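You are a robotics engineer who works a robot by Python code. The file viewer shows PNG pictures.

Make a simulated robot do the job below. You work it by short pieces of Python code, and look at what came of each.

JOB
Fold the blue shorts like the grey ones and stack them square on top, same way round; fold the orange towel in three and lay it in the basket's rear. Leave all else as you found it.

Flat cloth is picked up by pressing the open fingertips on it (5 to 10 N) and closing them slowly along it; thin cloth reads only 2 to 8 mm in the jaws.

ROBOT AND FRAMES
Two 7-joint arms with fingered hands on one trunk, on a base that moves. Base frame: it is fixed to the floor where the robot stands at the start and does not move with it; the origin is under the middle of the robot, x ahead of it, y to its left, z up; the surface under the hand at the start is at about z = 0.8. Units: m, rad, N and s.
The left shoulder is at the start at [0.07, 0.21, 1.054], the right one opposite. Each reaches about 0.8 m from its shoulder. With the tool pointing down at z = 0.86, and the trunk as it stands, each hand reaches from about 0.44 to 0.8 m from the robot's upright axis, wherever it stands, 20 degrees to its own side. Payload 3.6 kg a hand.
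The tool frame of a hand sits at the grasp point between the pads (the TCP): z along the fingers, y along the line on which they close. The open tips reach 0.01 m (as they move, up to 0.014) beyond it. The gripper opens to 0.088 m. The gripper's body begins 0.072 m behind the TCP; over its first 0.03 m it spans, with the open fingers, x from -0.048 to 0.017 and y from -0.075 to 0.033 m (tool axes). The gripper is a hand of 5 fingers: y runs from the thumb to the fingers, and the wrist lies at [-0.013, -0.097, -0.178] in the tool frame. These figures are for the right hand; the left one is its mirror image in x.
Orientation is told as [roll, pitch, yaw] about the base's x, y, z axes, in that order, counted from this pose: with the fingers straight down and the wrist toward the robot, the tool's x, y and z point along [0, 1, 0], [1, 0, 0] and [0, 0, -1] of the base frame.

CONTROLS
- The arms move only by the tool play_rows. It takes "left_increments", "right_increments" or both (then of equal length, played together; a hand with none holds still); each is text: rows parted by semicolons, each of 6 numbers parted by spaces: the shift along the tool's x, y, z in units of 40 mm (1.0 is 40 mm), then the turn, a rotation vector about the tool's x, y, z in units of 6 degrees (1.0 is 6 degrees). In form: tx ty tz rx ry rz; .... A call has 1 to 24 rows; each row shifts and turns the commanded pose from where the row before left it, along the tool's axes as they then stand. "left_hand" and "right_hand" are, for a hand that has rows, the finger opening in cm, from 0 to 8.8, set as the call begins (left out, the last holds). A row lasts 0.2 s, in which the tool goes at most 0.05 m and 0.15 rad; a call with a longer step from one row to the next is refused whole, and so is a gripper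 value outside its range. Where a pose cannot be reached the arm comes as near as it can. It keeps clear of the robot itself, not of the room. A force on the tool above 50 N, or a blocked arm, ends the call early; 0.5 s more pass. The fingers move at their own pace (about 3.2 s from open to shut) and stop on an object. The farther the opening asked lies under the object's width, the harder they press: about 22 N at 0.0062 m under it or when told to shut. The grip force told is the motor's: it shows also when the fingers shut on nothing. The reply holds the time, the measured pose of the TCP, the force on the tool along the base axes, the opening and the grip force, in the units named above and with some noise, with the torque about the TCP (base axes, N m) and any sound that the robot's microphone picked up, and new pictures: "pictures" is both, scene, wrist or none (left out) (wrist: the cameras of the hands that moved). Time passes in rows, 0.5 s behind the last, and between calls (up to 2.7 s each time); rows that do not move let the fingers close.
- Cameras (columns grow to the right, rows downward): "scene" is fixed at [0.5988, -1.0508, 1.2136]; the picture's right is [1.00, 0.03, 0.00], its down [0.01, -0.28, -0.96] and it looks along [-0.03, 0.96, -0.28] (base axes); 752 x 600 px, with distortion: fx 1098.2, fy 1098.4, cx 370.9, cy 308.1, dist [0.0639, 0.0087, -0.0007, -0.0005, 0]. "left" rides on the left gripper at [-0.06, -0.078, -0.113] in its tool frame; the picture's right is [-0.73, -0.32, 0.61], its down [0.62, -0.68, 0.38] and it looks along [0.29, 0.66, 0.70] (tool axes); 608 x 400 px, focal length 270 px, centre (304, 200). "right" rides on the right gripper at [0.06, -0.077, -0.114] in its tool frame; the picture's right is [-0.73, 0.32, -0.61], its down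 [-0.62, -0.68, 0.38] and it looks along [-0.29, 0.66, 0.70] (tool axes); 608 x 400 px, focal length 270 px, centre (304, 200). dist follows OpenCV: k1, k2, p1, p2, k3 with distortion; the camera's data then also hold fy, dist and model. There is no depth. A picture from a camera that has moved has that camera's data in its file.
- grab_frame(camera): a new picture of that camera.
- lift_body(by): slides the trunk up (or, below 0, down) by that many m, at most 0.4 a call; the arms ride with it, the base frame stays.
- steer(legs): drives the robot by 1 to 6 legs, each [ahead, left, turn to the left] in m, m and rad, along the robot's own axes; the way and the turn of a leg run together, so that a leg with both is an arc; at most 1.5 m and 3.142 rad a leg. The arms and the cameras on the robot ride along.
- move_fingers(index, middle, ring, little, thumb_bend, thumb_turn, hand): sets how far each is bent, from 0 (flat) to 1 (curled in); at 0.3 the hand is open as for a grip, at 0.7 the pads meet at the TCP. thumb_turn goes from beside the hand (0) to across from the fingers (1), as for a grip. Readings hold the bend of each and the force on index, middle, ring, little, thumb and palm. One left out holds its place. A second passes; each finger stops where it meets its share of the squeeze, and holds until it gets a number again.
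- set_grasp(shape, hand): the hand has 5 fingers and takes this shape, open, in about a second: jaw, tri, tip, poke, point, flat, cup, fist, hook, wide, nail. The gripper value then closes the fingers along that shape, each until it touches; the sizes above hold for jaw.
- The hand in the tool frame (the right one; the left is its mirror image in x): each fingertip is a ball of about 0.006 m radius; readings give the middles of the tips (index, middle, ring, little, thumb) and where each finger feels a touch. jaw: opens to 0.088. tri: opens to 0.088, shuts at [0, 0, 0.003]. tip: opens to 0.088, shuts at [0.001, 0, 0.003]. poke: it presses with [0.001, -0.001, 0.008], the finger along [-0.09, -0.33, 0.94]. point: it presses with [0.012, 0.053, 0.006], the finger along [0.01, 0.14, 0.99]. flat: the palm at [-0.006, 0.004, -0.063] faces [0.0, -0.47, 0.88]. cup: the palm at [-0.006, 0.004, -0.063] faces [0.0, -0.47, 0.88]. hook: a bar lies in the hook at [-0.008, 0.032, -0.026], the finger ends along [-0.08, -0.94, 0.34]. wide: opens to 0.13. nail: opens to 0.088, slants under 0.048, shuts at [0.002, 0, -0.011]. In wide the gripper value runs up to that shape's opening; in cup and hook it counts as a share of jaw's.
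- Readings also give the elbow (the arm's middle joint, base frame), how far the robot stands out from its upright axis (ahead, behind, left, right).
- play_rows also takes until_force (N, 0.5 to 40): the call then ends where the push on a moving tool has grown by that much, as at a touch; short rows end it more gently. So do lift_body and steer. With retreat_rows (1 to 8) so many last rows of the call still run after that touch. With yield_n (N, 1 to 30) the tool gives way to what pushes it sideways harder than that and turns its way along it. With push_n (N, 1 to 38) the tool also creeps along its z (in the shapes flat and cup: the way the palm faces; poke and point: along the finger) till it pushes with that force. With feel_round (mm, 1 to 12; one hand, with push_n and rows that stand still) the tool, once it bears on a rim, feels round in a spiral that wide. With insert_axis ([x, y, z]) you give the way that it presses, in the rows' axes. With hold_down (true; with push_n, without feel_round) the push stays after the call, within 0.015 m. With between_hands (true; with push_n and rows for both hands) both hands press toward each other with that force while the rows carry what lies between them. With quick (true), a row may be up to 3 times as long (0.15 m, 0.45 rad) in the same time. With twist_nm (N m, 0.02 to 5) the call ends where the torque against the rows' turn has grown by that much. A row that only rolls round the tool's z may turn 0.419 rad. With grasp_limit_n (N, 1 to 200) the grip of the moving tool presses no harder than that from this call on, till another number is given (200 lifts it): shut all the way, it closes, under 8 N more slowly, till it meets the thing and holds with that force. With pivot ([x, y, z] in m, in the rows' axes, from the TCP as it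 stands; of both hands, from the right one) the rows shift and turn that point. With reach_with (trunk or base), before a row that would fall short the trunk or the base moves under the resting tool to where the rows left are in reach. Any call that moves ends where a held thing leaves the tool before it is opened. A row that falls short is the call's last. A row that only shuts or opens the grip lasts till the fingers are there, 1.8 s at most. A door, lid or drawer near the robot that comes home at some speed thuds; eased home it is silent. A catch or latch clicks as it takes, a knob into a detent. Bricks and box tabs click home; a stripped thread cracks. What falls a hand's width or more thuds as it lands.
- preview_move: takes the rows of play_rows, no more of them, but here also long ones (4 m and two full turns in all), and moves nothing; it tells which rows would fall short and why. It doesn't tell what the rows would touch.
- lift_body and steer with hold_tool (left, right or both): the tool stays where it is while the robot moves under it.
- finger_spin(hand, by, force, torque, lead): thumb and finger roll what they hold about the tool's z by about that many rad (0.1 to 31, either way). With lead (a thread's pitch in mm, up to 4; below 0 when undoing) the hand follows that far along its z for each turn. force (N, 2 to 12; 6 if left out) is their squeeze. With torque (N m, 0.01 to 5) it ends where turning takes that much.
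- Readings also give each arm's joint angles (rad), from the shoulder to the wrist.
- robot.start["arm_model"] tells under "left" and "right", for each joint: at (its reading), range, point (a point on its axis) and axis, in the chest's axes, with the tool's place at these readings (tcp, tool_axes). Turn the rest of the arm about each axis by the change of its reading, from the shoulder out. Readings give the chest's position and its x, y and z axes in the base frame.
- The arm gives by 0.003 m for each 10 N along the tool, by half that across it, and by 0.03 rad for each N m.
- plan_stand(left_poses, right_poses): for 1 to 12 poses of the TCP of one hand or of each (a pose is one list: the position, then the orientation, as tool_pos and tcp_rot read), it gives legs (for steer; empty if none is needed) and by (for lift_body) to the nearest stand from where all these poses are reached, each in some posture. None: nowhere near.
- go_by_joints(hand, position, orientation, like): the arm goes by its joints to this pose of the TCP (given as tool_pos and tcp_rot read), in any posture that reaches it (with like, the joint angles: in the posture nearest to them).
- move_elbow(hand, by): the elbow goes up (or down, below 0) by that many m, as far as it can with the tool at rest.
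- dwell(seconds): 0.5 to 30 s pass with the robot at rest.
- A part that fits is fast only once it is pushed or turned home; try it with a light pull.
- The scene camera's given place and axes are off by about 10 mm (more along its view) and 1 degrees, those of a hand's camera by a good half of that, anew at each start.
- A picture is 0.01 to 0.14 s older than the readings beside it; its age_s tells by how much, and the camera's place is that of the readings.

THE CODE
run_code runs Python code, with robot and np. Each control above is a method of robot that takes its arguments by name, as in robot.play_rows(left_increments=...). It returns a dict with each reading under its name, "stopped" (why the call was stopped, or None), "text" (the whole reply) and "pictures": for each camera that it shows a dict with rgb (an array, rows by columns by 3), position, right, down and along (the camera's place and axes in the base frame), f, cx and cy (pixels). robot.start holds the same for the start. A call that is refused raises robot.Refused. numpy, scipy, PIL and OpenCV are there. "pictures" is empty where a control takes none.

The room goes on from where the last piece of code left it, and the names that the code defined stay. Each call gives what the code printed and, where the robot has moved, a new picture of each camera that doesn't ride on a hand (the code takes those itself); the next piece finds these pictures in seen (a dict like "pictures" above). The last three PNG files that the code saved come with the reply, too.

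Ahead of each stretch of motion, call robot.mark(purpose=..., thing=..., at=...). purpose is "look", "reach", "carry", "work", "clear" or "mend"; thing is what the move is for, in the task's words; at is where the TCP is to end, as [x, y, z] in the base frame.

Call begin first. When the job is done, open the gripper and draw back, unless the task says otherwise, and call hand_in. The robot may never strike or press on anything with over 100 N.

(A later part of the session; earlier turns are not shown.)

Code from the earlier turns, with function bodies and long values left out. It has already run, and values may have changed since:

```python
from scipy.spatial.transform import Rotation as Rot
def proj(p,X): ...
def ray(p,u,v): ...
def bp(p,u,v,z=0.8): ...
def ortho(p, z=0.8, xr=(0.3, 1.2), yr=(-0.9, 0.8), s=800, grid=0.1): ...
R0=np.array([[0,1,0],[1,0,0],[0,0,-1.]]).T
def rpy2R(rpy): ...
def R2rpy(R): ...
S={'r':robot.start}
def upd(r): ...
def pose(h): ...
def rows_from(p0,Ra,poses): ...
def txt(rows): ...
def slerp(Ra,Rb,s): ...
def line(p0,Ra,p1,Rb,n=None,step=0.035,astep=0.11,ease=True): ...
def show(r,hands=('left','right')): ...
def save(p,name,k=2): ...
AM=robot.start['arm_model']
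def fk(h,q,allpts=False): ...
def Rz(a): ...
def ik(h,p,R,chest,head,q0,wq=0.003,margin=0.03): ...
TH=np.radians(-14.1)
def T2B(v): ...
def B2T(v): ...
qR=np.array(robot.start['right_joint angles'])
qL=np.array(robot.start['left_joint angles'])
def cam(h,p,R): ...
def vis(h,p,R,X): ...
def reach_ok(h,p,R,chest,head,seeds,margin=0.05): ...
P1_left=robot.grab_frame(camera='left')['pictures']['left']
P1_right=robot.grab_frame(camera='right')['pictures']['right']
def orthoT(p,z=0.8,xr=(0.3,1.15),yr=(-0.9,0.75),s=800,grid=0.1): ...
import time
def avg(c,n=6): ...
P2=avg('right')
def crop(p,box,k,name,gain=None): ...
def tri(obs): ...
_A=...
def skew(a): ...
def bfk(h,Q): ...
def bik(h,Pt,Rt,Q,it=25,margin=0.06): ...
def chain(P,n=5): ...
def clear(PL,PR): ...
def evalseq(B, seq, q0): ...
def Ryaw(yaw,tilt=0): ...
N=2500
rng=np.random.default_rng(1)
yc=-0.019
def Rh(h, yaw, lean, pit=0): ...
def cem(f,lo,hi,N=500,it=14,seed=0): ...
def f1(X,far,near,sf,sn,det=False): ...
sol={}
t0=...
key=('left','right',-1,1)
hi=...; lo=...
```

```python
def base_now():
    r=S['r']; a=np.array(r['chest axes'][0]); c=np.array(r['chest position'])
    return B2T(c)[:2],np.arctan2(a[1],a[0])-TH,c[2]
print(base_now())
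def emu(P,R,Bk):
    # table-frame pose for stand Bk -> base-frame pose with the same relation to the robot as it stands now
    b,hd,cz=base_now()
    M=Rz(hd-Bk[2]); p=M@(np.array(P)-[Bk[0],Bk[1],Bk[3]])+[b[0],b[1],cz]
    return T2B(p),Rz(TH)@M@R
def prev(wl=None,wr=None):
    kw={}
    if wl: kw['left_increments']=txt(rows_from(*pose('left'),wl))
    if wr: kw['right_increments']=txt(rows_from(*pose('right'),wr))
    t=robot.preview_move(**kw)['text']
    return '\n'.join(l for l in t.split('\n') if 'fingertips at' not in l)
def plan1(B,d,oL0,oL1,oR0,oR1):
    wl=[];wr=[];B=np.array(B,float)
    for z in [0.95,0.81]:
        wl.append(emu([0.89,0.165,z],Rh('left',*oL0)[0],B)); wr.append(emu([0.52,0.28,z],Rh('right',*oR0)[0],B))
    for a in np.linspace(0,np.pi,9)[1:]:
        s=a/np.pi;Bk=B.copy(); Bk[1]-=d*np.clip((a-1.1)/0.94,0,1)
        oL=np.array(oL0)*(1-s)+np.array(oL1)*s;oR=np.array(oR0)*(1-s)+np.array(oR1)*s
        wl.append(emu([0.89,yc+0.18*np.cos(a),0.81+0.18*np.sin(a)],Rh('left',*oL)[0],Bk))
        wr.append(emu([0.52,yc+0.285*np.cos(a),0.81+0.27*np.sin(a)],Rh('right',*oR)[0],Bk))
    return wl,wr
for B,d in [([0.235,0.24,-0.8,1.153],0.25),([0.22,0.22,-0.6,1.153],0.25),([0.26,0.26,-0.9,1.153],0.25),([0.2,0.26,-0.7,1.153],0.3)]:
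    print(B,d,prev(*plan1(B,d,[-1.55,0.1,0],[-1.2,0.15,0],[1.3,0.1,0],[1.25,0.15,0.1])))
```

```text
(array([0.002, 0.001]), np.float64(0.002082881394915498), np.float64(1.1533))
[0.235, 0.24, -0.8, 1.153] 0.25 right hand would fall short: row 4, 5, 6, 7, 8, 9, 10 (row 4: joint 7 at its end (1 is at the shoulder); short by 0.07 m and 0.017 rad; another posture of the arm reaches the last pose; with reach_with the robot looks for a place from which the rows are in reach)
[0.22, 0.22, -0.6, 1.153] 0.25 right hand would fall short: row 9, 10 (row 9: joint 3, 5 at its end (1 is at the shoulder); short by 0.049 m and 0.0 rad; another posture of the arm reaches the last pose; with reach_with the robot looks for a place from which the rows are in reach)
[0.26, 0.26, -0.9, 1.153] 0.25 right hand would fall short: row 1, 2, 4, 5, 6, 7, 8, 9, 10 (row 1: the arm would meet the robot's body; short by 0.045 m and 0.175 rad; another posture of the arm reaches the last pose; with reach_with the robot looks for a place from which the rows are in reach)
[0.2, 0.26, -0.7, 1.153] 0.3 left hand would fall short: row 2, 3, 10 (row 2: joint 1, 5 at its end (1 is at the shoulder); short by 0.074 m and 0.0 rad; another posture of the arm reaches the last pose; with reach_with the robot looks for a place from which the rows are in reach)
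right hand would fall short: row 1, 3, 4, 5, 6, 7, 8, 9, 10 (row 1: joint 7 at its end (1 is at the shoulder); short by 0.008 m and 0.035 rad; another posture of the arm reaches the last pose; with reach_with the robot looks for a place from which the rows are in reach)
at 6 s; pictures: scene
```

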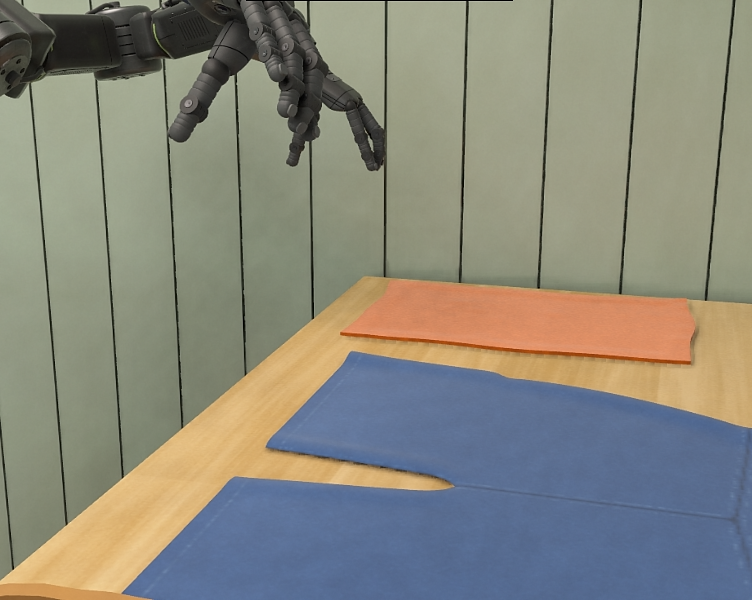

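```python
t0=time.time(); good=[]
import itertools
for bx,by,bh,d in itertools.product([0.22,0.26],[0.18,0.24],[-0.4,-0.55,-0.7],[0.3,0.38]):
    B=[bx,by,bh,1.153]
    t=prev(*plan1(B,d,[-1.5,0.1,0],[-1.15,0.15,0],[1.2,0.05,0],[1.15,0.15,0.1]))
    print(B,d,[l[:105].replace('hand would fall short','').replace('(1 is at the shoulder)','') for l in t.split('\n')])
print(time.time()-t0)
```

```text
[0.22, 0.18, -0.4, 1.153] 0.3 ['left : row 2, 3, 4, 5, 9, 10 (row 2: joint 1, 5 at its end ; s']
[0.22, 0.18, -0.4, 1.153] 0.38 ['left : row 2, 3, 4, 5, 10 (row 2: joint 1, 5 at its end ; shor']
[0.22, 0.18, -0.55, 1.153] 0.3 ['every row is in reach']
[0.22, 0.18, -0.55, 1.153] 0.38 ['every row is in reach']
[0.22, 0.18, -0.7, 1.153] 0.3 ["right : row 1, 2, 3, 5, 6, 8, 9, 10 (row 1: the arm would meet the robot's body; sho"]
[0.22, 0.18, -0.7, 1.153] 0.38 ["right : row 1, 2, 3, 5 (row 1: the arm would meet the robot's body; short by 0.083 m"]
[0.22, 0.24, -0.4, 1.153] 0.3 ['left : row 1, 2, 3, 4, 5, 6, 8, 9, 10 (row 1: joint 1, 2 at its end (1 is at the sho', 'right : row 8, 9, 10 (row 8: joint 3, 5 at its end ; short by ']
[0.22, 0.24, -0.4, 1.153] 0.38 ['left : row 1, 2, 3, 4, 5, 6, 9, 10 (row 1: joint 1, 2 at its end (1 is at the should']
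[0.22, 0.24, -0.55, 1.153] 0.3 ['left : row 2, 3, 4, 9, 10 (row 2: joint 1, 5 at its end ; shor', 'right : row 9 (row 9: joint 3, 5 at its end ; short by 0.012 m']
[0.22, 0.24, -0.55, 1.153] 0.38 ['left : row 2, 3, 4, 10 (row 2: joint 1, 5 at its end ; short b']
[0.22, 0.24, -0.7, 1.153] 0.3 ['left : row 2, 3, 10 (row 2: joint 1, 5 at its end ; short by 0', 'right : row 4, 5, 6, 7, 8, 9, 10 (row 4: joint 7 at its end ; ']
[0.22, 0.24, -0.7, 1.153] 0.38 ['left : row 2, 3 (row 2: joint 1, 5 at its end ; short by 0.04 ', 'right : row 4, 5, 6, 8, 9 (row 4: joint 7 at its end ; short b']
[0.26, 0.18, -0.4, 1.153] 0.3 ["right : row 1, 2, 3, 8, 9, 10 (row 1: the arm would meet the robot's body; short by "]
[0.26, 0.18, -0.4, 1.153] 0.38 ["right : row 1, 2, 3, 9 (row 1: the arm would meet the robot's body; short by 0.039 m"]
[0.26, 0.18, -0.55, 1.153] 0.3 ['left : row 2, 3, 10 (row 2: joint 1, 5 at its end ; short by 0', "right : row 1, 2, 3, 4 (row 1: the arm would meet the robot's body; short by 0.106 m"]
[0.26, 0.18, -0.55, 1.153] 0.38 ['left : row 2, 3 (row 2: joint 1, 5 at its end ; short by 0.032', "right : row 1, 2, 3, 4, 7 (row 1: the arm would meet the robot's body; short by 0.10"]
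[0.26, 0.18, -0.7, 1.153] 0.3 ["right : row 1, 2, 3, 4 (row 1: the arm would meet the robot's body; short by 0.173 m"]
[0.26, 0.18, -0.7, 1.153] 0.38 ["right : row 1, 2, 3, 4, 7 (row 1: the arm would meet the robot's body; short by 0.17"]
[0.26, 0.24, -0.4, 1.153] 0.3 ['left : row 2, 3, 4, 5, 6, 9, 10 (row 2: joint 1, 2 at its end ', 'right : row 8, 9, 10 (row 8: joint 4 at its end ; short by 0.0']
[0.26, 0.24, -0.4, 1.153] 0.38 ['left : row 2, 3, 4, 5, 10 (row 2: joint 1, 2 at its end ; shor', 'right : row 8, 9, 10 (row 8: joint 4 at its end ; short by 0.0']
[0.26, 0.24, -0.55, 1.153] 0.3 ['left : row 2, 3, 10 (row 2: joint 1, 5 at its end ; short by 0', 'right : row 9, 10 (row 9: joint 3, 5 at its end ; short by 0.0']
[0.26, 0.24, -0.55, 1.153] 0.38 ['left : row 2, 3, 10 (row 2: joint 1, 5 at its end ; short by 0']
[0.26, 0.24, -0.7, 1.153] 0.3 ["right : row 1, 2, 3, 5, 6, 7, 8, 9, 10 (row 1: the arm would meet the robot's body; "]
[0.26, 0.24, -0.7, 1.153] 0.38 ["right : row 1, 2, 3, 5, 6 (row 1: the arm would meet the robot's body; short by 0.03"]
22.226778030395508
at 6 s; pictures: scene
```

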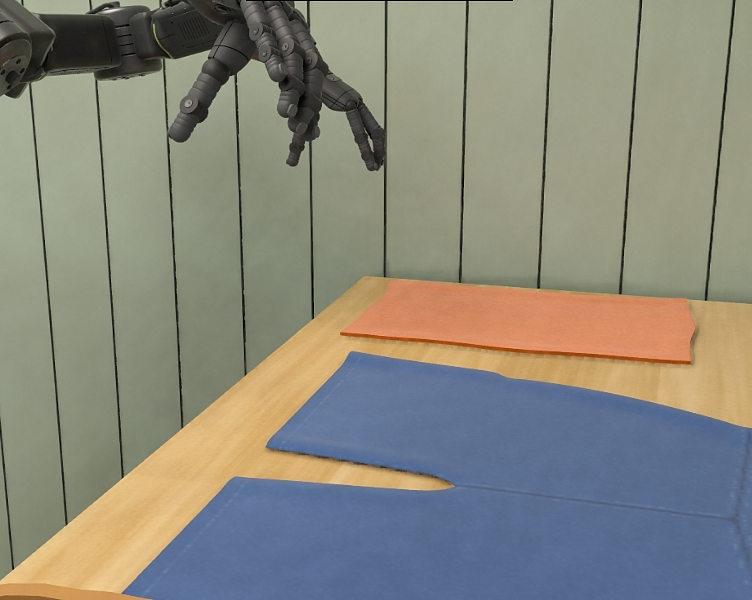

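```python
qLm=np.array([1.98,0.578,-1.906,1.833,1.908,-1.185,1.787])
print(fk('left',qLm)[0])
def flip_plan(B,gF,gN,oL0,oL1,oR0,oR1,a1=np.radians(62),n=4,z0=0.812,z1=0.825):
    B=np.array(B,float); rF=gF[1]-yc; rN=gN[1]-yc
    def P(a):
        s=a/np.pi; zz=z0*(1-s)+z1*s
        return np.array([gF[0],yc+rF*np.cos(a),zz+0.93*rF*np.sin(a)]),np.array([gN[0],yc+rN*np.cos(a),zz+0.97*rN*np.sin(a)])
    F1,N1=P(a1);F2,N2=P(np.pi-a1)
    dl=np.arctan2(*(F2-N2)[1::-1])-np.arctan2(*(F1-N1)[1::-1])
    B2=B.copy(); B2[:2]=N2[:2]+(Rz(dl)@np.r_[B[:2]-N1[:2],0])[:2]; B2[2]+=dl
    oL0,oL1,oR0,oR1=map(np.array,(oL0,oL1,oR0,oR1))
    mL=(oL0+oL1)/2;mR=(oR0+oR1)/2; e=np.array([dl/2,0,0])
    up=[];dn=[]
    for s in np.linspace(0,1,n+1):
        F,Nn=P(a1*s); up.append((F,Rh('left',*(oL0*(1-s)+(mL-e)*s))[0],Nn,Rh('right',*(oR0*(1-s)+(mR-e)*s))[0]))
        F,Nn=P(np.pi-a1*(1-s)); dn.append((F,Rh('left',*((mL+e)*(1-s)+oL1*s))[0],Nn,Rh('right',*((mR+e)*(1-s)+oR1*s))[0]))
    return B,B2,up,dn
def check(fp,q0):
    B,B2,up,dn=fp
    seq=[(Bk[None],{'left':(w[0][None],w[1][None]),'right':(w[2][None],w[3][None])}) for Bk,ws in [(B,up),(B2,dn)] for w in ws]
    return evalseq(B[None],seq,q0)
for B in [[0.22,0.18,-0.55,1.153],[0.2,0.18,-0.5,1.153],[0.2,0.2,-0.55,1.153],[0.22,0.2,-0.5,1.153]]:
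    fp=flip_plan(B,[0.895,0.15],[0.52,0.265],[-1.55,0.1,0],[-1.15,0.15,0],[1.25,0.05,0],[1.45,0.1,0.05])
    e,cl,ym,out=check(fp,{'left':qLm,'right':qR}); print(B,fp[1],e,cl,ym)
    for k in [0,4,9]: print('   ',out[k]['left'],out[k]['right'])
    wl=[emu(fp[2][0][0]+[0,0,.12],fp[2][0][1],fp[0])]+[emu(w[0],w[1],Bk) for Bk,ws in [(fp[0],fp[2]),(fp[1],fp[3])] for w in ws]
    wr=[emu(fp[2][0][2]+[0,0,.12],fp[2][0][3],fp[0])]+[emu(w[2],w[3],Bk) for Bk,ws in [(fp[0],fp[2]),(fp[1],fp[3])] for w in ws]
    print(prev(wl,wr))
```

```text
[ 0.453  0.033 -0.134]
[0.22, 0.18, -0.55, 1.153] [ 0.214 -0.174 -0.264  1.153] [0.02] [0.2] [0.425]
    [[ 1.326  0.937 -1.735  1.159  2.162 -0.72  -1.154]] [[ 1.598 -0.341 -2.125  1.793 -2.244  0.478 -2.365]]
    [[ 1.665  0.819 -1.805  1.251  1.983 -0.834 -0.7  ]] [[ 1.651  0.313 -1.347  2.197 -1.571  1.082 -2.942]]
    [[ 1.448  0.539 -1.898  1.075  1.856 -0.533 -0.532]] [[ 1.819  0.581 -2.466  2.218 -2.197  0.157 -2.942]]
right hand would fall short: row 8, 9, 10, 11 (row 8: joint 7 at its end (1 is at the shoulder); short by 0.075 m and 0.0 rad; another posture of the arm reaches the last pose; with reach_with the robot looks for a place from which the rows are in reach)
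[0.2, 0.18, -0.5, 1.153] [ 0.194 -0.18  -0.214  1.153] [0.021] [0.207] [0.405]
    [[ 1.287  0.783 -1.64   0.942  2.167 -0.824 -1.24 ]] [[ 1.65  -0.334 -2.161  1.753 -2.221  0.41  -2.332]]
    [[ 1.606  0.677 -1.723  1.044  2.02  -0.904 -0.815]] [[ 1.678  0.348 -1.38   2.169 -1.571  1.056 -2.942]]
    [[ 1.383  0.399 -1.781  0.834  1.944 -0.632 -0.737]] [[ 1.832  0.595 -2.478  2.191 -2.171  0.141 -2.942]]
left hand would fall short: row 1, 2, 3, 4, 5, 6, 7, 8, 9, 10, 11 (row 1: joint 1, 5 at its end (1 is at the shoulder); short by 0.003 m and 0.017 rad; another posture of the arm reaches the last pose; with reach_with the robot looks for a place from which the rows are in reach)
right hand would fall short: row 6, 7, 8, 9, 10, 11 (row 6: joint 7 at its end (1 is at the shoulder); short by 0.008 m and 0.017 rad; another posture of the arm reaches the last pose; with reach_with the robot looks for a place from which the rows are in reach)
[0.2, 0.2, -0.55, 1.153] [ 0.189 -0.16  -0.264  1.153] [0.045] [0.215] [0.415]
    [[ 1.296  0.828 -1.666  0.987  2.168 -0.786 -1.198]] [[ 1.673 -0.333 -2.178  1.762 -2.186  0.362 -2.388]]
    [[ 1.62   0.712 -1.748  1.068  2.013 -0.882 -0.776]] [[ 1.561  0.37  -1.272  2.173 -1.646  1.151 -2.942]]
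    [[ 1.392  0.425 -1.802  0.841  1.942 -0.614 -0.698]] [[ 1.857  0.549 -2.506  2.157 -2.176  0.096 -2.942]]
right hand would fall short: row 6, 7, 8, 9, 10, 11 (row 6: joint 7 at its end (1 is at the shoulder); short by 0.053 m and 0.0 rad; another posture of the arm reaches the last pose; with reach_with the robot looks for a place from which the rows are in reach)
[0.22, 0.2, -0.5, 1.153] [ 0.208 -0.155 -0.214  1.153] [0.024] [0.219] [0.428]
    [[ 1.308  0.802 -1.683  1.072  2.11  -0.751 -1.122]] [[ 1.62  -0.246 -2.148  1.87  -2.329  0.477 -2.285]]
    [[ 1.626  0.672 -1.752  1.136  1.974 -0.859 -0.708]] [[ 1.618  0.423 -1.311  2.255 -1.571  1.119 -2.942]]
    [[ 1.405  0.381 -1.825  0.905  1.878 -0.592 -0.605]] [[ 1.834  0.703 -2.506  2.251 -2.256  0.173 -2.942]]
left hand would fall short: row 2, 3, 4, 5, 6, 7, 8, 9, 10, 11 (row 2: joint 1, 5 at its end (1 is at the shoulder); short by 0.107 m and 0.0 rad; another posture of the arm reaches the last pose; with reach_with the robot looks for a place from which the rows are in reach)
right hand would fall short: row 9, 10, 11 (row 9: joint 3, 5 at its end (1 is at the shoulder); short by 0.024 m and 0.0 rad; another posture of the arm reaches the last pose; with reach_with the robot looks for a place from which the rows are in reach)
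at 6 s; pictures: scene
```

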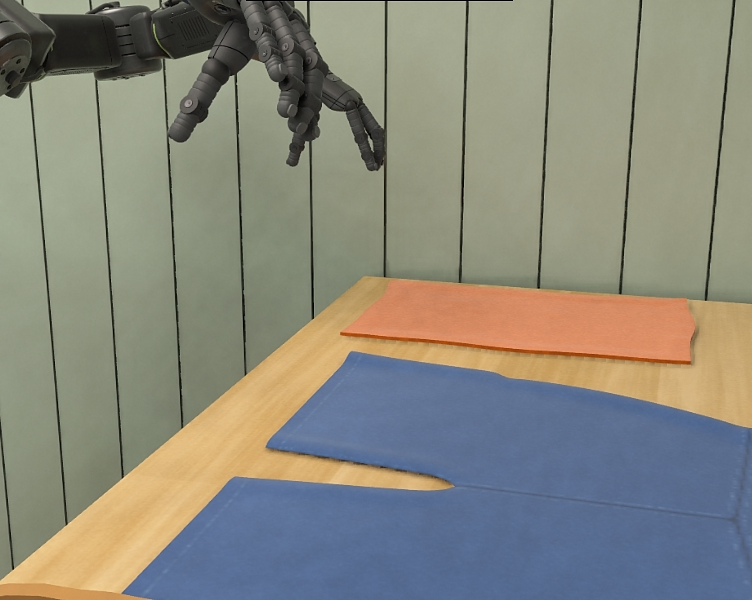

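```python
def flip_plan(B,gF,gN,oL0,mL,oL1,oR0,mR,oR1,a1=np.radians(62),n=4,z0=0.812,z1=0.825):
    B=np.array(B,float); rF=gF[1]-yc; rN=gN[1]-yc
    def P(a):
        s=a/np.pi; zz=z0*(1-s)+z1*s
        return np.array([gF[0],yc+rF*np.cos(a),zz+0.93*rF*np.sin(a)]),np.array([gN[0],yc+rN*np.cos(a),zz+0.97*rN*np.sin(a)])
    F1,N1=P(a1);F2,N2=P(np.pi-a1)
    dl=np.arctan2(*(F2-N2)[1::-1])-np.arctan2(*(F1-N1)[1::-1])
    B2=B.copy(); B2[:2]=N2[:2]+(Rz(dl)@np.r_[B[:2]-N1[:2],0])[:2]; B2[2]+=dl
    oL0,mL,oL1,oR0,mR,oR1=map(np.array,(oL0,mL,oL1,oR0,mR,oR1)); e=np.array([dl/2,0,0])
    up=[];dn=[]
    for s in np.linspace(0,1,n+1):
        F,Nn=P(a1*s); up.append((F,Rh('left',*(oL0*(1-s)+(mL-e)*s))[0],Nn,Rh('right',*(oR0*(1-s)+(mR-e)*s))[0]))
        F,Nn=P(np.pi-a1*(1-s)); dn.append((F,Rh('left',*((mL+e)*(1-s)+oL1*s))[0],Nn,Rh('right',*((mR+e)*(1-s)+oR1*s))[0]))
    return B,B2,up,dn
def prevflip(fp):
    wl=[emu(fp[2][0][0]+[0,0,.12],fp[2][0][1],fp[0])]+[emu(w[0],w[1],Bk) for Bk,ws in [(fp[0],fp[2]),(fp[1],fp[3])] for w in ws]
    wr=[emu(fp[2][0][2]+[0,0,.12],fp[2][0][3],fp[0])]+[emu(w[2],w[3],Bk) for Bk,ws in [(fp[0],fp[2]),(fp[1],fp[3])] for w in ws]
    return [l[:115].replace('hand would fall short','').replace('(1 is at the shoulder)','') for l in prev(wl,wr).split('\n')]
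for B in [[0.22,0.18,-0.55,1.153],[0.2,0.17,-0.5,1.153],[0.2,0.16,-0.45,1.153]]:
  for mR,oR1 in [([1.0,0.1,0.1],[1.25,0.1,0.05]),([0.9,0.1,0.1],[1.15,0.1,0.05])]:
    fp=flip_plan(B,[0.895,0.15],[0.52,0.265],[-1.6,0.1,0],[-1.4,0.15,0.1],[-1.2,0.15,0],[1.3,0.05,0],mR,oR1)
    e,cl,ym,out=check(fp,{'left':qLm,'right':qR}); print(B,fp[1],e,cl,ym,prevflip(fp))
    for k in [0,4,9]: print('   ',out[k]['left'],out[k]['right'])
```

```text
[0.22, 0.18, -0.55, 1.153] [ 0.214 -0.174 -0.264  1.153] [0.002] [0.199] [0.426] ['every row is in reach']
    [[ 1.313  0.924 -1.711  1.126  2.186 -0.765 -1.226]] [[ 1.603 -0.341 -2.127  1.778 -2.173  0.443 -2.471]]
    [[ 1.608  0.873 -1.741  1.284  2.045 -0.771 -0.827]] [[ 2.084  0.346 -1.7    2.323 -1.782  0.731 -2.344]]
    [[ 1.432  0.536 -1.867  1.048  1.915 -0.562 -0.649]] [[ 1.571  0.768 -2.191  2.287 -2.352  0.452 -2.807]]
[0.22, 0.18, -0.55, 1.153] [ 0.214 -0.174 -0.264  1.153] [0.009] [0.198] [0.426] ['every row is in reach']
    [[ 1.313  0.924 -1.711  1.126  2.186 -0.765 -1.226]] [[ 1.603 -0.341 -2.127  1.778 -2.173  0.443 -2.471]]
    [[ 1.608  0.873 -1.741  1.284  2.045 -0.771 -0.827]] [[ 2.049  0.328 -1.653  2.343 -1.859  0.845 -2.195]]
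    [[ 1.432  0.536 -1.867  1.048  1.915 -0.562 -0.649]] [[ 1.501  0.796 -2.127  2.319 -2.474  0.547 -2.657]]
[0.2, 0.17, -0.5, 1.153] [ 0.197 -0.189 -0.214  1.153] [0.] [0.198] [0.403] ['every row is in reach']
    [[ 1.279  0.789 -1.625  0.913  2.197 -0.874 -1.325]] [[ 1.614 -0.341 -2.135  1.715 -2.108  0.415 -2.506]]
    [[ 1.557  0.759 -1.662  1.105  2.085 -0.849 -0.942]] [[ 2.091  0.335 -1.724  2.278 -1.787  0.73  -2.33 ]]
    [[ 1.377  0.427 -1.764  0.845  1.988 -0.656 -0.833]] [[ 1.576  0.753 -2.19   2.27  -2.396  0.46  -2.719]]
[0.2, 0.17, -0.5, 1.153] [ 0.197 -0.189 -0.214  1.153] [0.003] [0.196] [0.403] ['every row is in reach']
    [[ 1.279  0.789 -1.625  0.913  2.197 -0.874 -1.325]] [[ 1.614 -0.341 -2.135  1.715 -2.108  0.415 -2.506]]
    [[ 1.557  0.759 -1.662  1.105  2.085 -0.849 -0.942]] [[ 2.061  0.318 -1.681  2.298 -1.862  0.84  -2.182]]
    [[ 1.377  0.427 -1.764  0.845  1.988 -0.656 -0.833]] [[ 1.53   0.77  -2.15   2.301 -2.525  0.548 -2.55 ]]
[0.2, 0.16, -0.45, 1.153] [ 0.2   -0.199 -0.164  1.153] [0.005] [0.197] [0.395] ['every row is in reach']
    [[ 1.273  0.713 -1.595  0.843  2.182 -0.915 -1.355]] [[ 1.639 -0.341 -2.153  1.726 -2.178  0.411 -2.381]]
    [[ 1.54   0.691 -1.63   1.052  2.085 -0.878 -0.975]] [[ 2.148  0.341 -1.763  2.304 -1.815  0.714 -2.238]]
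    [[ 1.362  0.361 -1.73   0.783  1.991 -0.689 -0.883]] [[ 1.592  0.776 -2.228  2.314 -2.525  0.484 -2.573]]
[0.2, 0.16, -0.45, 1.153] [ 0.2   -0.199 -0.164  1.153] [0.012] [0.194] [0.395] ['every row is in reach']
    [[ 1.273  0.713 -1.595  0.843  2.182 -0.915 -1.355]] [[ 1.639 -0.341 -2.153  1.726 -2.178  0.411 -2.381]]
    [[ 1.54   0.691 -1.63   1.052  2.085 -0.878 -0.975]] [[ 2.112  0.324 -1.714  2.322 -1.881  0.832 -2.099]]
    [[ 1.362  0.361 -1.73   0.783  1.991 -0.689 -0.883]] [[ 1.528  0.798 -2.17   2.344 -2.616  0.585 -2.45 ]]
at 6 s; pictures: scene
```

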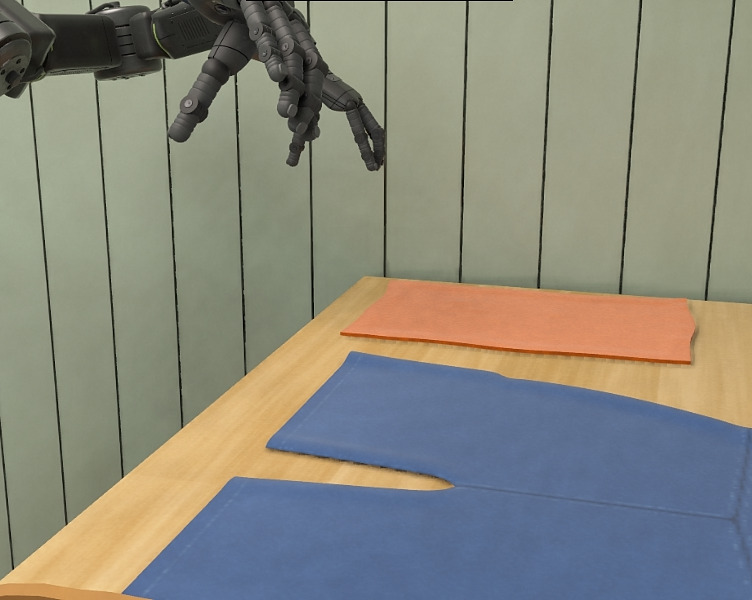

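```python
def leg_to(B):
    b,hd,cz=base_now(); th=B[2]-hd; d=(Rz(-hd)@np.r_[np.array(B[:2])-b,0])[:2]
    if abs(th)>1e-4:
        V=np.array([[np.sin(th),-(1-np.cos(th))],[1-np.cos(th),np.sin(th)]])/th; d=np.linalg.solve(V,d)
    return [float(d[0]),float(d[1]),float(th)]
def tp(h):
    p,R=pose(h); return B2T(p),Rz(-TH)@R
def showT(r=None):
    r=r or S['r']; b=base_now(); print('t',r['time_s'],'stopped',r['stopped'],'standT',b[0],round(b[1],3),b[2],'out',r['stands out'])
    for h in ['left','right']:
        p,R=tp(h); print(' ',h,p,R2rpy(R),'F',B2T(r[h+'_contact_force']).round(1),'w',r[h+'_grip_width'],'gf',r[h+'_finger_force'],'ff',r[h+'_finger forces'],'elb',B2T(r[h+'_elbow']),'q',r[h+'_joint angles'])
def mark(purpose,thing,atT): robot.mark(purpose=purpose,thing=thing,at=[round(float(v),3) for v in T2B(atT)])
B1=[0.205,0.17,-0.5,1.153]
print(leg_to(B1))
mark('reach','blue shorts',[0.52,0.28,0.81])
r=upd(robot.steer(legs=[leg_to(B1)])); showT(); print(r['text'][:300])
P3L=avg('left',3);P3R=avg('right',3)
save(P3L,'a.png');save(P3R,'b.png')
```

```text
[0.15629079161198656, 0.21580669570648395, -0.5020828813949155]
t 8.2 stopped None standT [0.204 0.171] -0.494 1.1533 out [0.62, 0.27, 0.58, 0.37]
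  left [0.758 0.284 1.021] [-0.002  0.002 -0.494] F [0.9 0.2 0. ] w 0.0877 gf 0.1 ff [0.0, 0.0, 0.0, 0.0, 0.0, 0.1] elb [0.525 0.586 1.145] q [-0.635, 1.515, 0.829, 2.22, 1.272, -1.225, 0.654]
  right [ 0.587 -0.29   1.13 ] [-0.545 -0.099 -0.751] F [-0.6 -0.4 -0.2] w 0.0877 gf 0.0 ff [0.0, 0.0, 0.0, 0.1, 0.0, 0.0] elb [ 0.289 -0.219  1.376] q [2.503, 0.365, -2.436, 1.752, -1.653, 1.353, -1.932]
time_s: 8.2
left_tool_pos: [0.8045, 0.0908, 1.0209]
left_tcp_rot: [-0.002, 0.002, -0.74]
left_contact_force: [0.9, 0.0, 0.0]
left_ft_torque: [0.0, 0.11, -0.04]
left_grip_width: 0.0877
left_finger_force: 0.1
left_shape: jaw
left_bend: [0.3, 0.3, 0.3, 0.3, 0.3, 0.97]
left_finger forces: [0.0, 0.0, 0.0
at 8 s; pictures: scene, a.png, b.png
```

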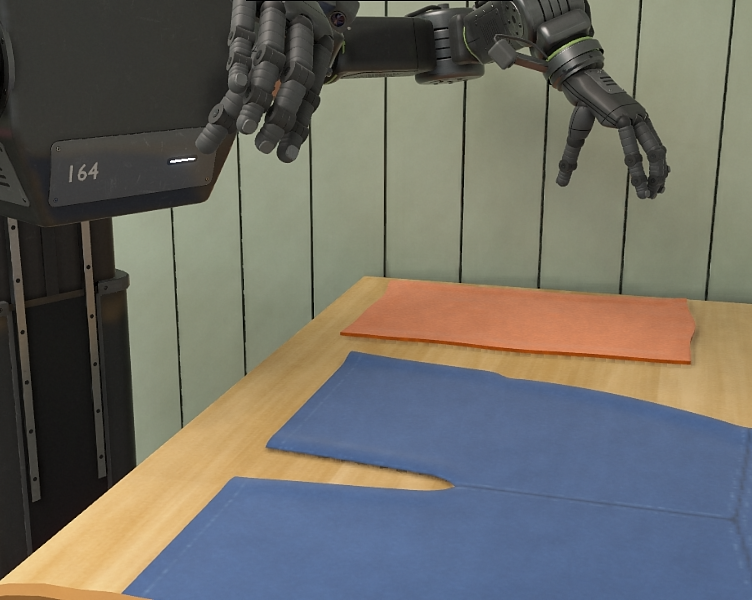

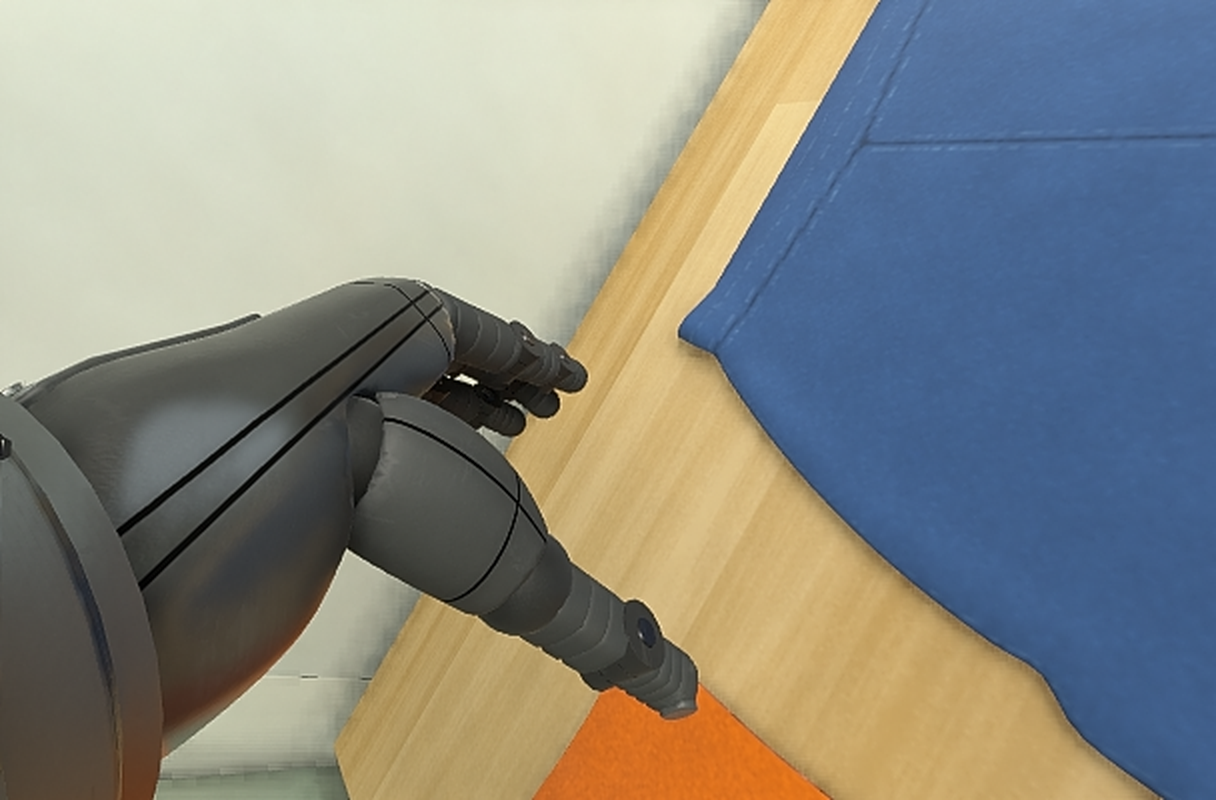

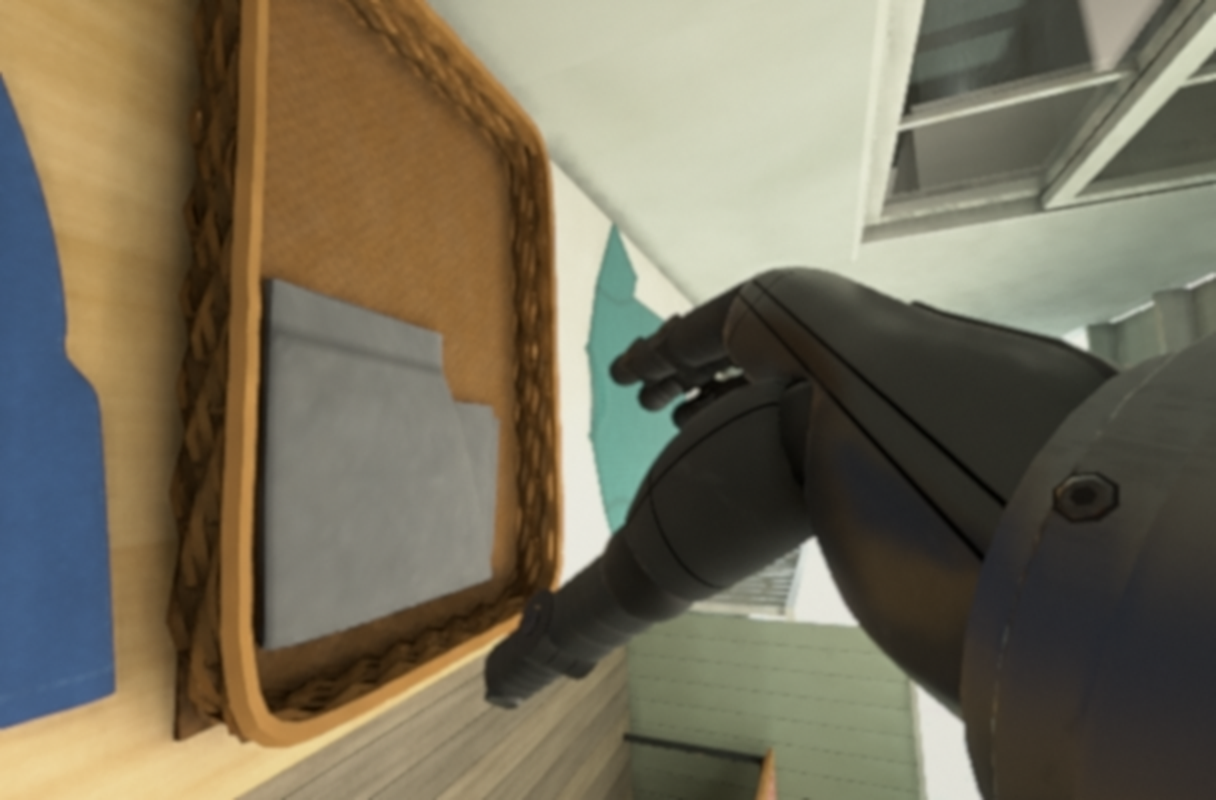

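```python
P3R=avg('right',6)
orthoT(P3R,0.825,xr=(0.3,1.1),yr=(-0.9,-0.2),s=1400,grid=0.05).save('a.png')
orthoT(P3L,0.808,xr=(0.55,1.1),yr=(-0.25,0.5),s=1500,grid=0.05).save('b.png')
for n,a,b in [('waistR',(441,333),(100*2+750/2.5,360+330/2.5)),('foldR',(490,579),(200+692/2.5,360+1000/2.5)),('hemR',(497,420),(200+808/2.5,360+575/2.5))]:
    X,e=tri([(P3R,a[0]/2,a[1]/2),(P2,b[0]/2,b[1]/2)]); print(n,B2T(X),e,B2T(bp(P3R,a[0]/2,a[1]/2,0.825)))
for n,a in [('waistL',(272,279)),('foldL',(266,648))]: print(n,B2T(bp(P3R,a[0]/2,a[1]/2,0.825)))
X,e=tri([(P3L,866/2,146/2),(P1_right,522/2,240/2)]);print('seam top',B2T(X),e)
X,e=tri([(P3L,679/2,333/2),(P1_right,398/2,50/2),(P1_left,708/2,52/2)]);print('waist L',B2T(X),e)
X,e=tri([(P3R,114/2,692/2),(P2,146/2,710/2)]);print('hem R out',B2T(X),e)
crop(P3R,(110,120,300,390),4,'c.png',(70,170))
```

```text
waistR [ 0.731 -0.603  0.816] [array([-0.1, -0.1]), array([0.1, 0.1])] [ 0.728 -0.593  0.825]
foldR [ 0.464 -0.669  0.828] [array([0.3, 0.1]), array([-0.3, -0.2])] [ 0.464 -0.672  0.825]
hemR [ 0.643 -0.705  0.816] [array([0.1, 0. ]), array([-0., -0.])] [ 0.642 -0.691  0.825]
waistL [ 0.733 -0.411  0.825]
foldL [ 0.477 -0.412  0.825]
seam top [ 0.891 -0.021  0.802] [array([0.3, 0.4]), array([ 0.4, -0.2])]
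waist L [0.955 0.165 0.812] [array([ 1.6, -0.2]), array([0.9, 0.4]), array([-1.4,  0.5])]
hem R out [ 0.478 -0.335  0.811] [array([ 0., -0.]), array([-0.,  0.])]
at 8 s; pictures: a.png, b.png, c.png
```

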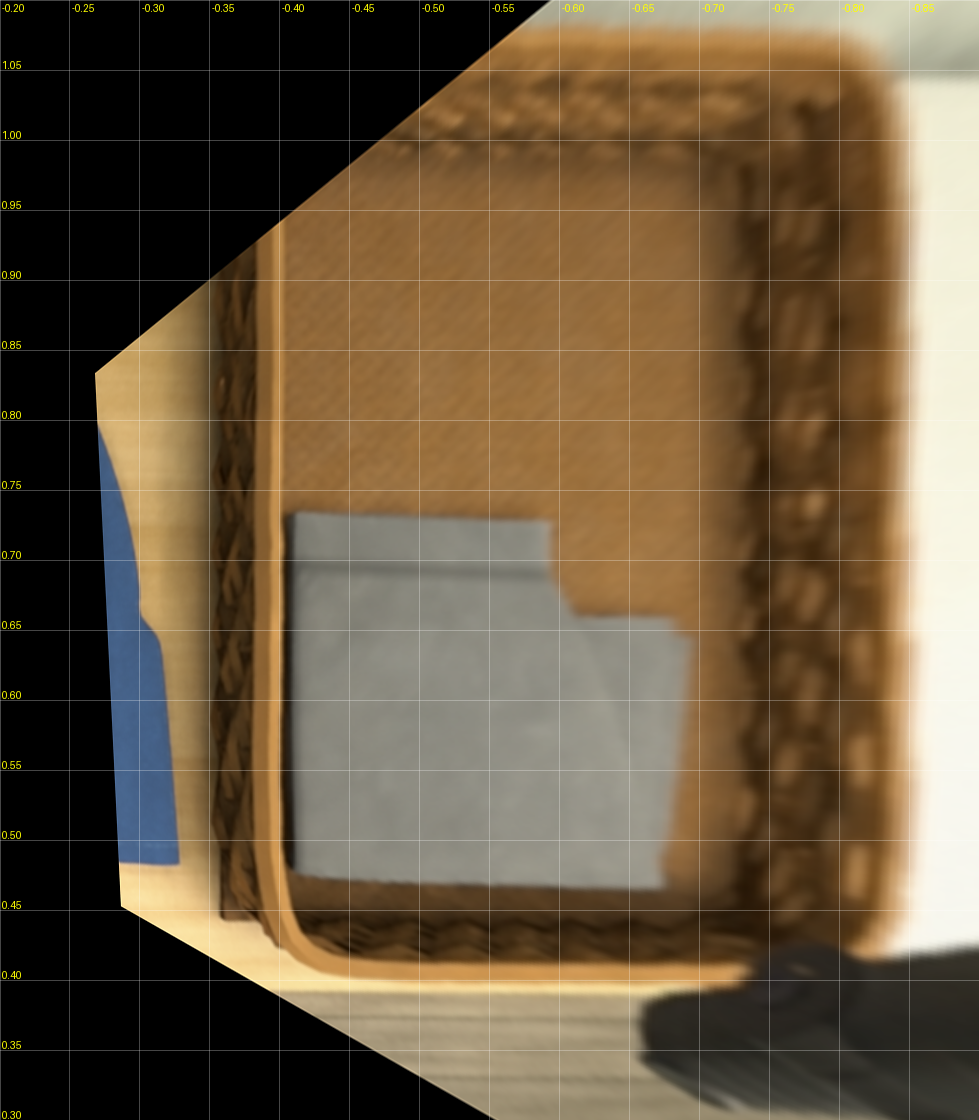

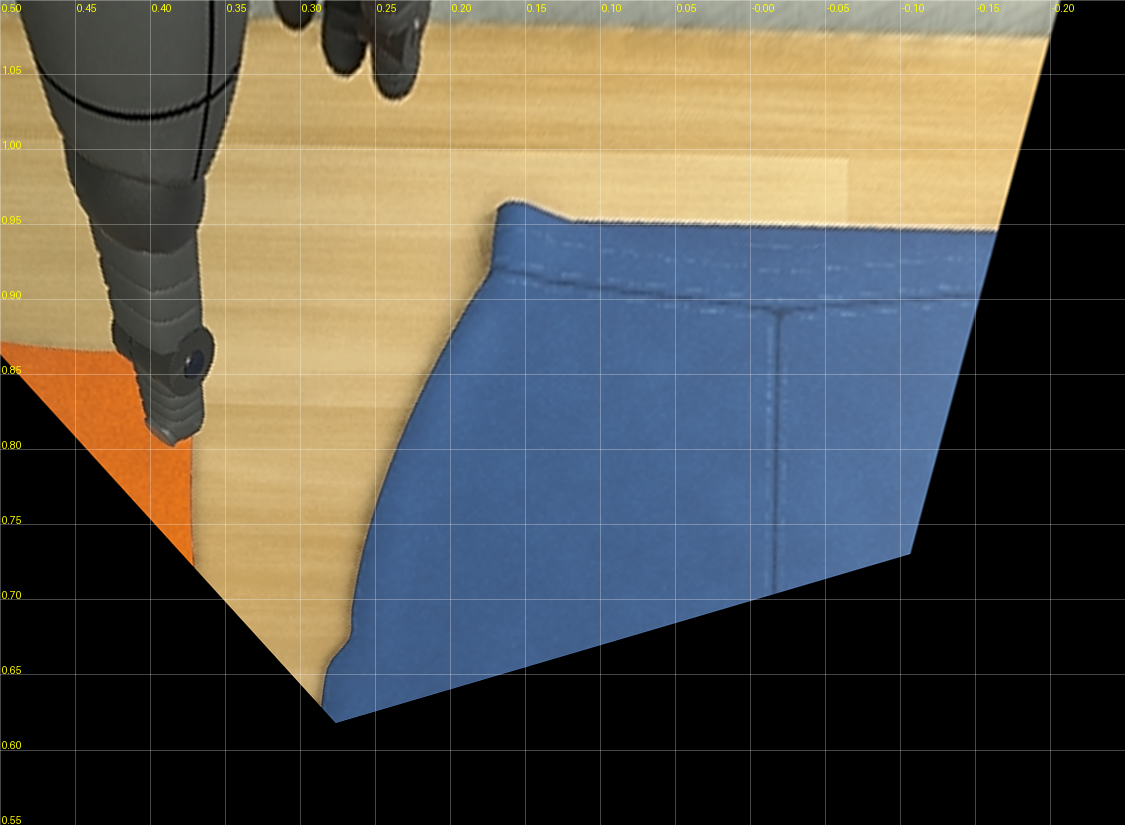

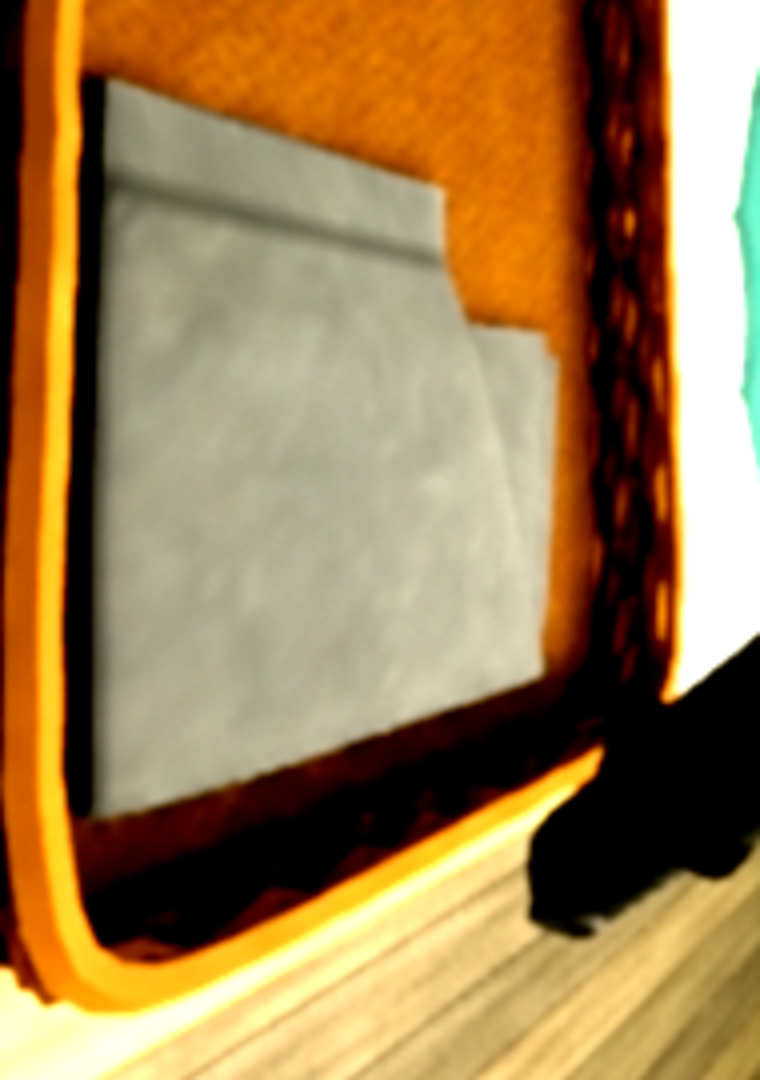

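```python
b,hd,cz=base_now(); Bn=np.array([b[0],b[1],hd,cz])
def ikT(h,P,R,q0,B=None):
    B=Bn if B is None else B
    C=Rz(B[2]); Q,e,W=bik(h,(C.T@(np.array(P)-[B[0],B[1],B[3]]))[None],(C.T@R)[None],np.array(q0,float)[None],it=60)
    return Q[0],e[0],(C@W[0].T).T+[B[0],B[1],B[3]]
def fkT(h,q,B=None):
    B=Bn if B is None else B
    p,R,P,_=bfk(h,np.array(q,float)[None]); C=Rz(B[2]); o=np.array([B[0],B[1],B[3]])
    return C@p[0]+o,C@R[0],(C@P[0].T).T+o
q0=np.array(S['r']['left_joint angles'])
RL=Rh('left',-1.6,0.1,0)[0]
for seed in [q0,qLm]:
    q1,e,W=ikT('left',[0.9,0.165,0.92],RL,seed); print(q1,e,W[1])
    for s in np.linspace(0,1,6):
        p,R,P=fkT('left',q0*(1-s)+q1*s); print('   ',p,R2rpy(R),P[3])
for yL in [-1.5,-1.6,-1.75]:
  for gx in [0.895,0.91]:
    fp=flip_plan(Bn,[gx,0.15],[0.52,0.265],[yL,0.1,0],[-1.4,0.15,0.1],[-1.2,0.15,0],[1.3,0.05,0],[1.0,0.1,0.1],[1.25,0.1,0.05])
    print(yL,gx,prevflip(fp))
```

```text
[-1.092  2.366  0.529  1.286  2.802 -0.656 -1.388] 0.02348137037626877 [0.648 0.402 1.238]
    [0.756 0.285 1.024] [-0.001 -0.003 -0.492] [0.524 0.586 1.146]
    [0.757 0.272 0.992] [-0.021  0.18  -0.818] [0.552 0.565 1.182]
    [0.768 0.255 0.971] [-0.094  0.228 -1.098] [0.58  0.535 1.21 ]
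    [0.795 0.232 0.954] [-0.11   0.177 -1.304] [0.606 0.496 1.229]
    [0.835 0.203 0.94 ] [-0.023  0.095 -1.446] [0.63  0.451 1.238]
    [0.887 0.169 0.93 ] [ 0.161  0.04  -1.561] [0.648 0.402 1.238]
[ 1.511  0.905 -1.67   1.089  2.144 -1.005 -1.152] 2.963760819089612e-16 [0.655 0.42  1.139]
    [0.756 0.285 1.024] [-0.001 -0.003 -0.492] [0.524 0.586 1.146]
    [0.775 0.306 0.972] [-0.143  0.089 -0.622] [0.522 0.583 1.104]
    [0.788 0.278 0.921] [-0.286  0.067 -0.854] [0.544 0.557 1.068]
    [0.803 0.222 0.888] [-0.315 -0.022 -1.122] [0.584 0.514 1.055]
    [0.835 0.174 0.883] [-0.18  -0.072 -1.389] [0.626 0.464 1.079]
    [0.9   0.165 0.92 ] [ 0.1 -0.  -1.6] [0.655 0.42  1.139]
-1.5 0.895 ['left : row 2, 3, 4, 5, 6, 7, 8, 9, 10, 11 (row 2: joint 1, 5 at its end ']
-1.5 0.91 ['left : row 1, 2, 3, 4, 5, 6, 7, 8, 9, 10, 11 (row 1: joint 1, 5 at its end (1 is at the should']
-1.6 0.895 ['left : row 1, 2, 3, 4, 5, 6, 7, 8, 9, 10, 11 (row 1: joint 1, 5 at its end (1 is at the should']
-1.6 0.91 ['left : row 1, 2, 3, 4, 5, 6, 7, 8, 9, 10, 11 (row 1: joint 1, 5 at its end (1 is at the should']
-1.75 0.895 ['left : row 1, 2, 3, 4, 5, 6, 7, 8, 9, 10, 11 (row 1: joint 1, 5 at its end (1 is at the should']
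-1.75 0.91 ['left : row 1, 2, 3, 4, 5, 6, 7, 8, 9, 10, 11 (row 1: joint 1, 5 at its end (1 is at the should']
at 8 s; pictures: scene
```

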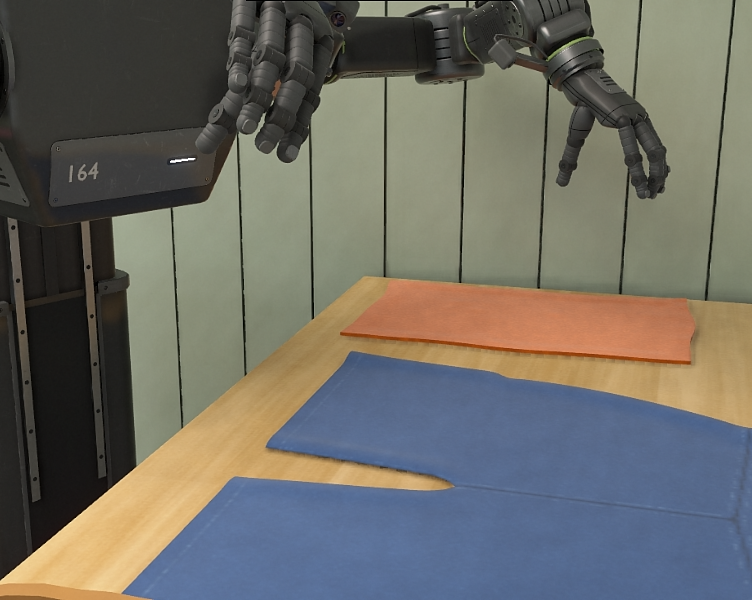

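```python
def toB(P,R): return T2B(P),Rz(TH)@R
def play(wl=None,wr=None,dry=False,**kw):
    n=max(len(wl or []),len(wr or []))
    for h,w in [('left',wl),('right',wr)]:
        if w:
            w=list(w)+[w[-1]]*(n-len(w))
            kw[h+'_increments']=txt(rows_from(*tp(h),w))
    if dry:
        t=robot.preview_move(**{k:v for k,v in kw.items() if k.endswith('_increments')})['text']
        return '\n'.join(l for l in t.split('\n') if 'fingertips at' not in l)
    r=upd(robot.play_rows(**kw)); return r
from scipy.interpolate import CubicSpline, PchipInterpolator
from scipy.spatial.transform import Slerp
def path(h,ws,n=None,step=0.035,astep=0.11,start=None,ease=0.5):
    ws=[start or tp(h)]+[(np.array(p,float),R) for p,R in ws]
    P=np.array([w[0] for w in ws]); Rs=Rot.from_matrix([w[1] for w in ws])
    d=np.maximum(np.linalg.norm(np.diff(P,axis=0),axis=1)/step,(Rs[:-1].inv()*Rs[1:]).magnitude()/astep)+1e-3
    t=np.r_[0,np.cumsum(d)]
    if n is None: n=max(1,int(np.ceil(t[-1])))
    s=np.arange(1,n+1)/n
    if n>3: s=(1-ease)*s+ease*(0.5-0.5*np.cos(np.pi*s))
    s=np.minimum(s*t[-1],t[-1]); f=PchipInterpolator(t,P); g=Slerp(t,Rs)
    return [(f(k),g(k).as_matrix()) for k in s]
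RL0=Rh('left',-1.65,0.06,0.09)[0]; RR0=Rh('right',1.3,0.05,-0.04)[0]
mark('reach','blue shorts, left side seam at the waist',[0.905,0.163,0.81])
pB,RB=toB([0.9,0.168,0.92],RL0)
q1,e,W=ikT('left',[0.9,0.168,0.92],RL0,qLm)
r=upd(robot.go_by_joints(hand='left',position=[float(v) for v in pB],orientation=[float(v) for v in R2rpy(RB)],like=[float(v) for v in q1])); showT()
fp=flip_plan(Bn,[0.905,0.14],[0.511,0.26],[-1.65,0.06,0.09],[-1.4,0.15,0.1],[-1.2,0.15,0],[1.3,0.05,-0.04],[1.0,0.1,0.1],[1.25,0.1,0.05])
print(prevflip(fp))
wr=path('right',[([0.56,0.08,0.97],Rh('right',0.5,0.1,0)[0]),([0.517,0.282,0.85],RR0)],n=24)
wl=path('left',[([0.905,0.163,0.85],RL0)],n=24)
print(play(wl,wr,dry=True))
P4L=avg('left',2); save(P4L,'a.png')
```

```text
t 12.4 stopped None standT [0.205 0.171] -0.494 1.1544 out [0.68, 0.27, 0.51, 0.38]
  left [0.9   0.168 0.92 ] [ 0.059 -0.087 -1.648] F [ 0.9  0.5 -0.6] w 0.0877 gf 0.1 ff [0.0, 0.0, 0.1, 0.0, 0.0, 0.0] elb [0.654 0.422 1.132] q [1.47, 0.911, -1.62, 1.025, 2.267, -1.066, -1.286]
  right [ 0.587 -0.29   1.13 ] [-0.546 -0.098 -0.751] F [-0.8 -0.2  0.1] w 0.0877 gf 0.0 ff [0.0, 0.0, 0.1, 0.1, 0.0, 0.0] elb [ 0.289 -0.219  1.377] q [2.503, 0.368, -2.435, 1.758, -1.656, 1.354, -1.929]
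['every row is in reach']
every row is in reach
at 12 s; pictures: scene, a.png
```

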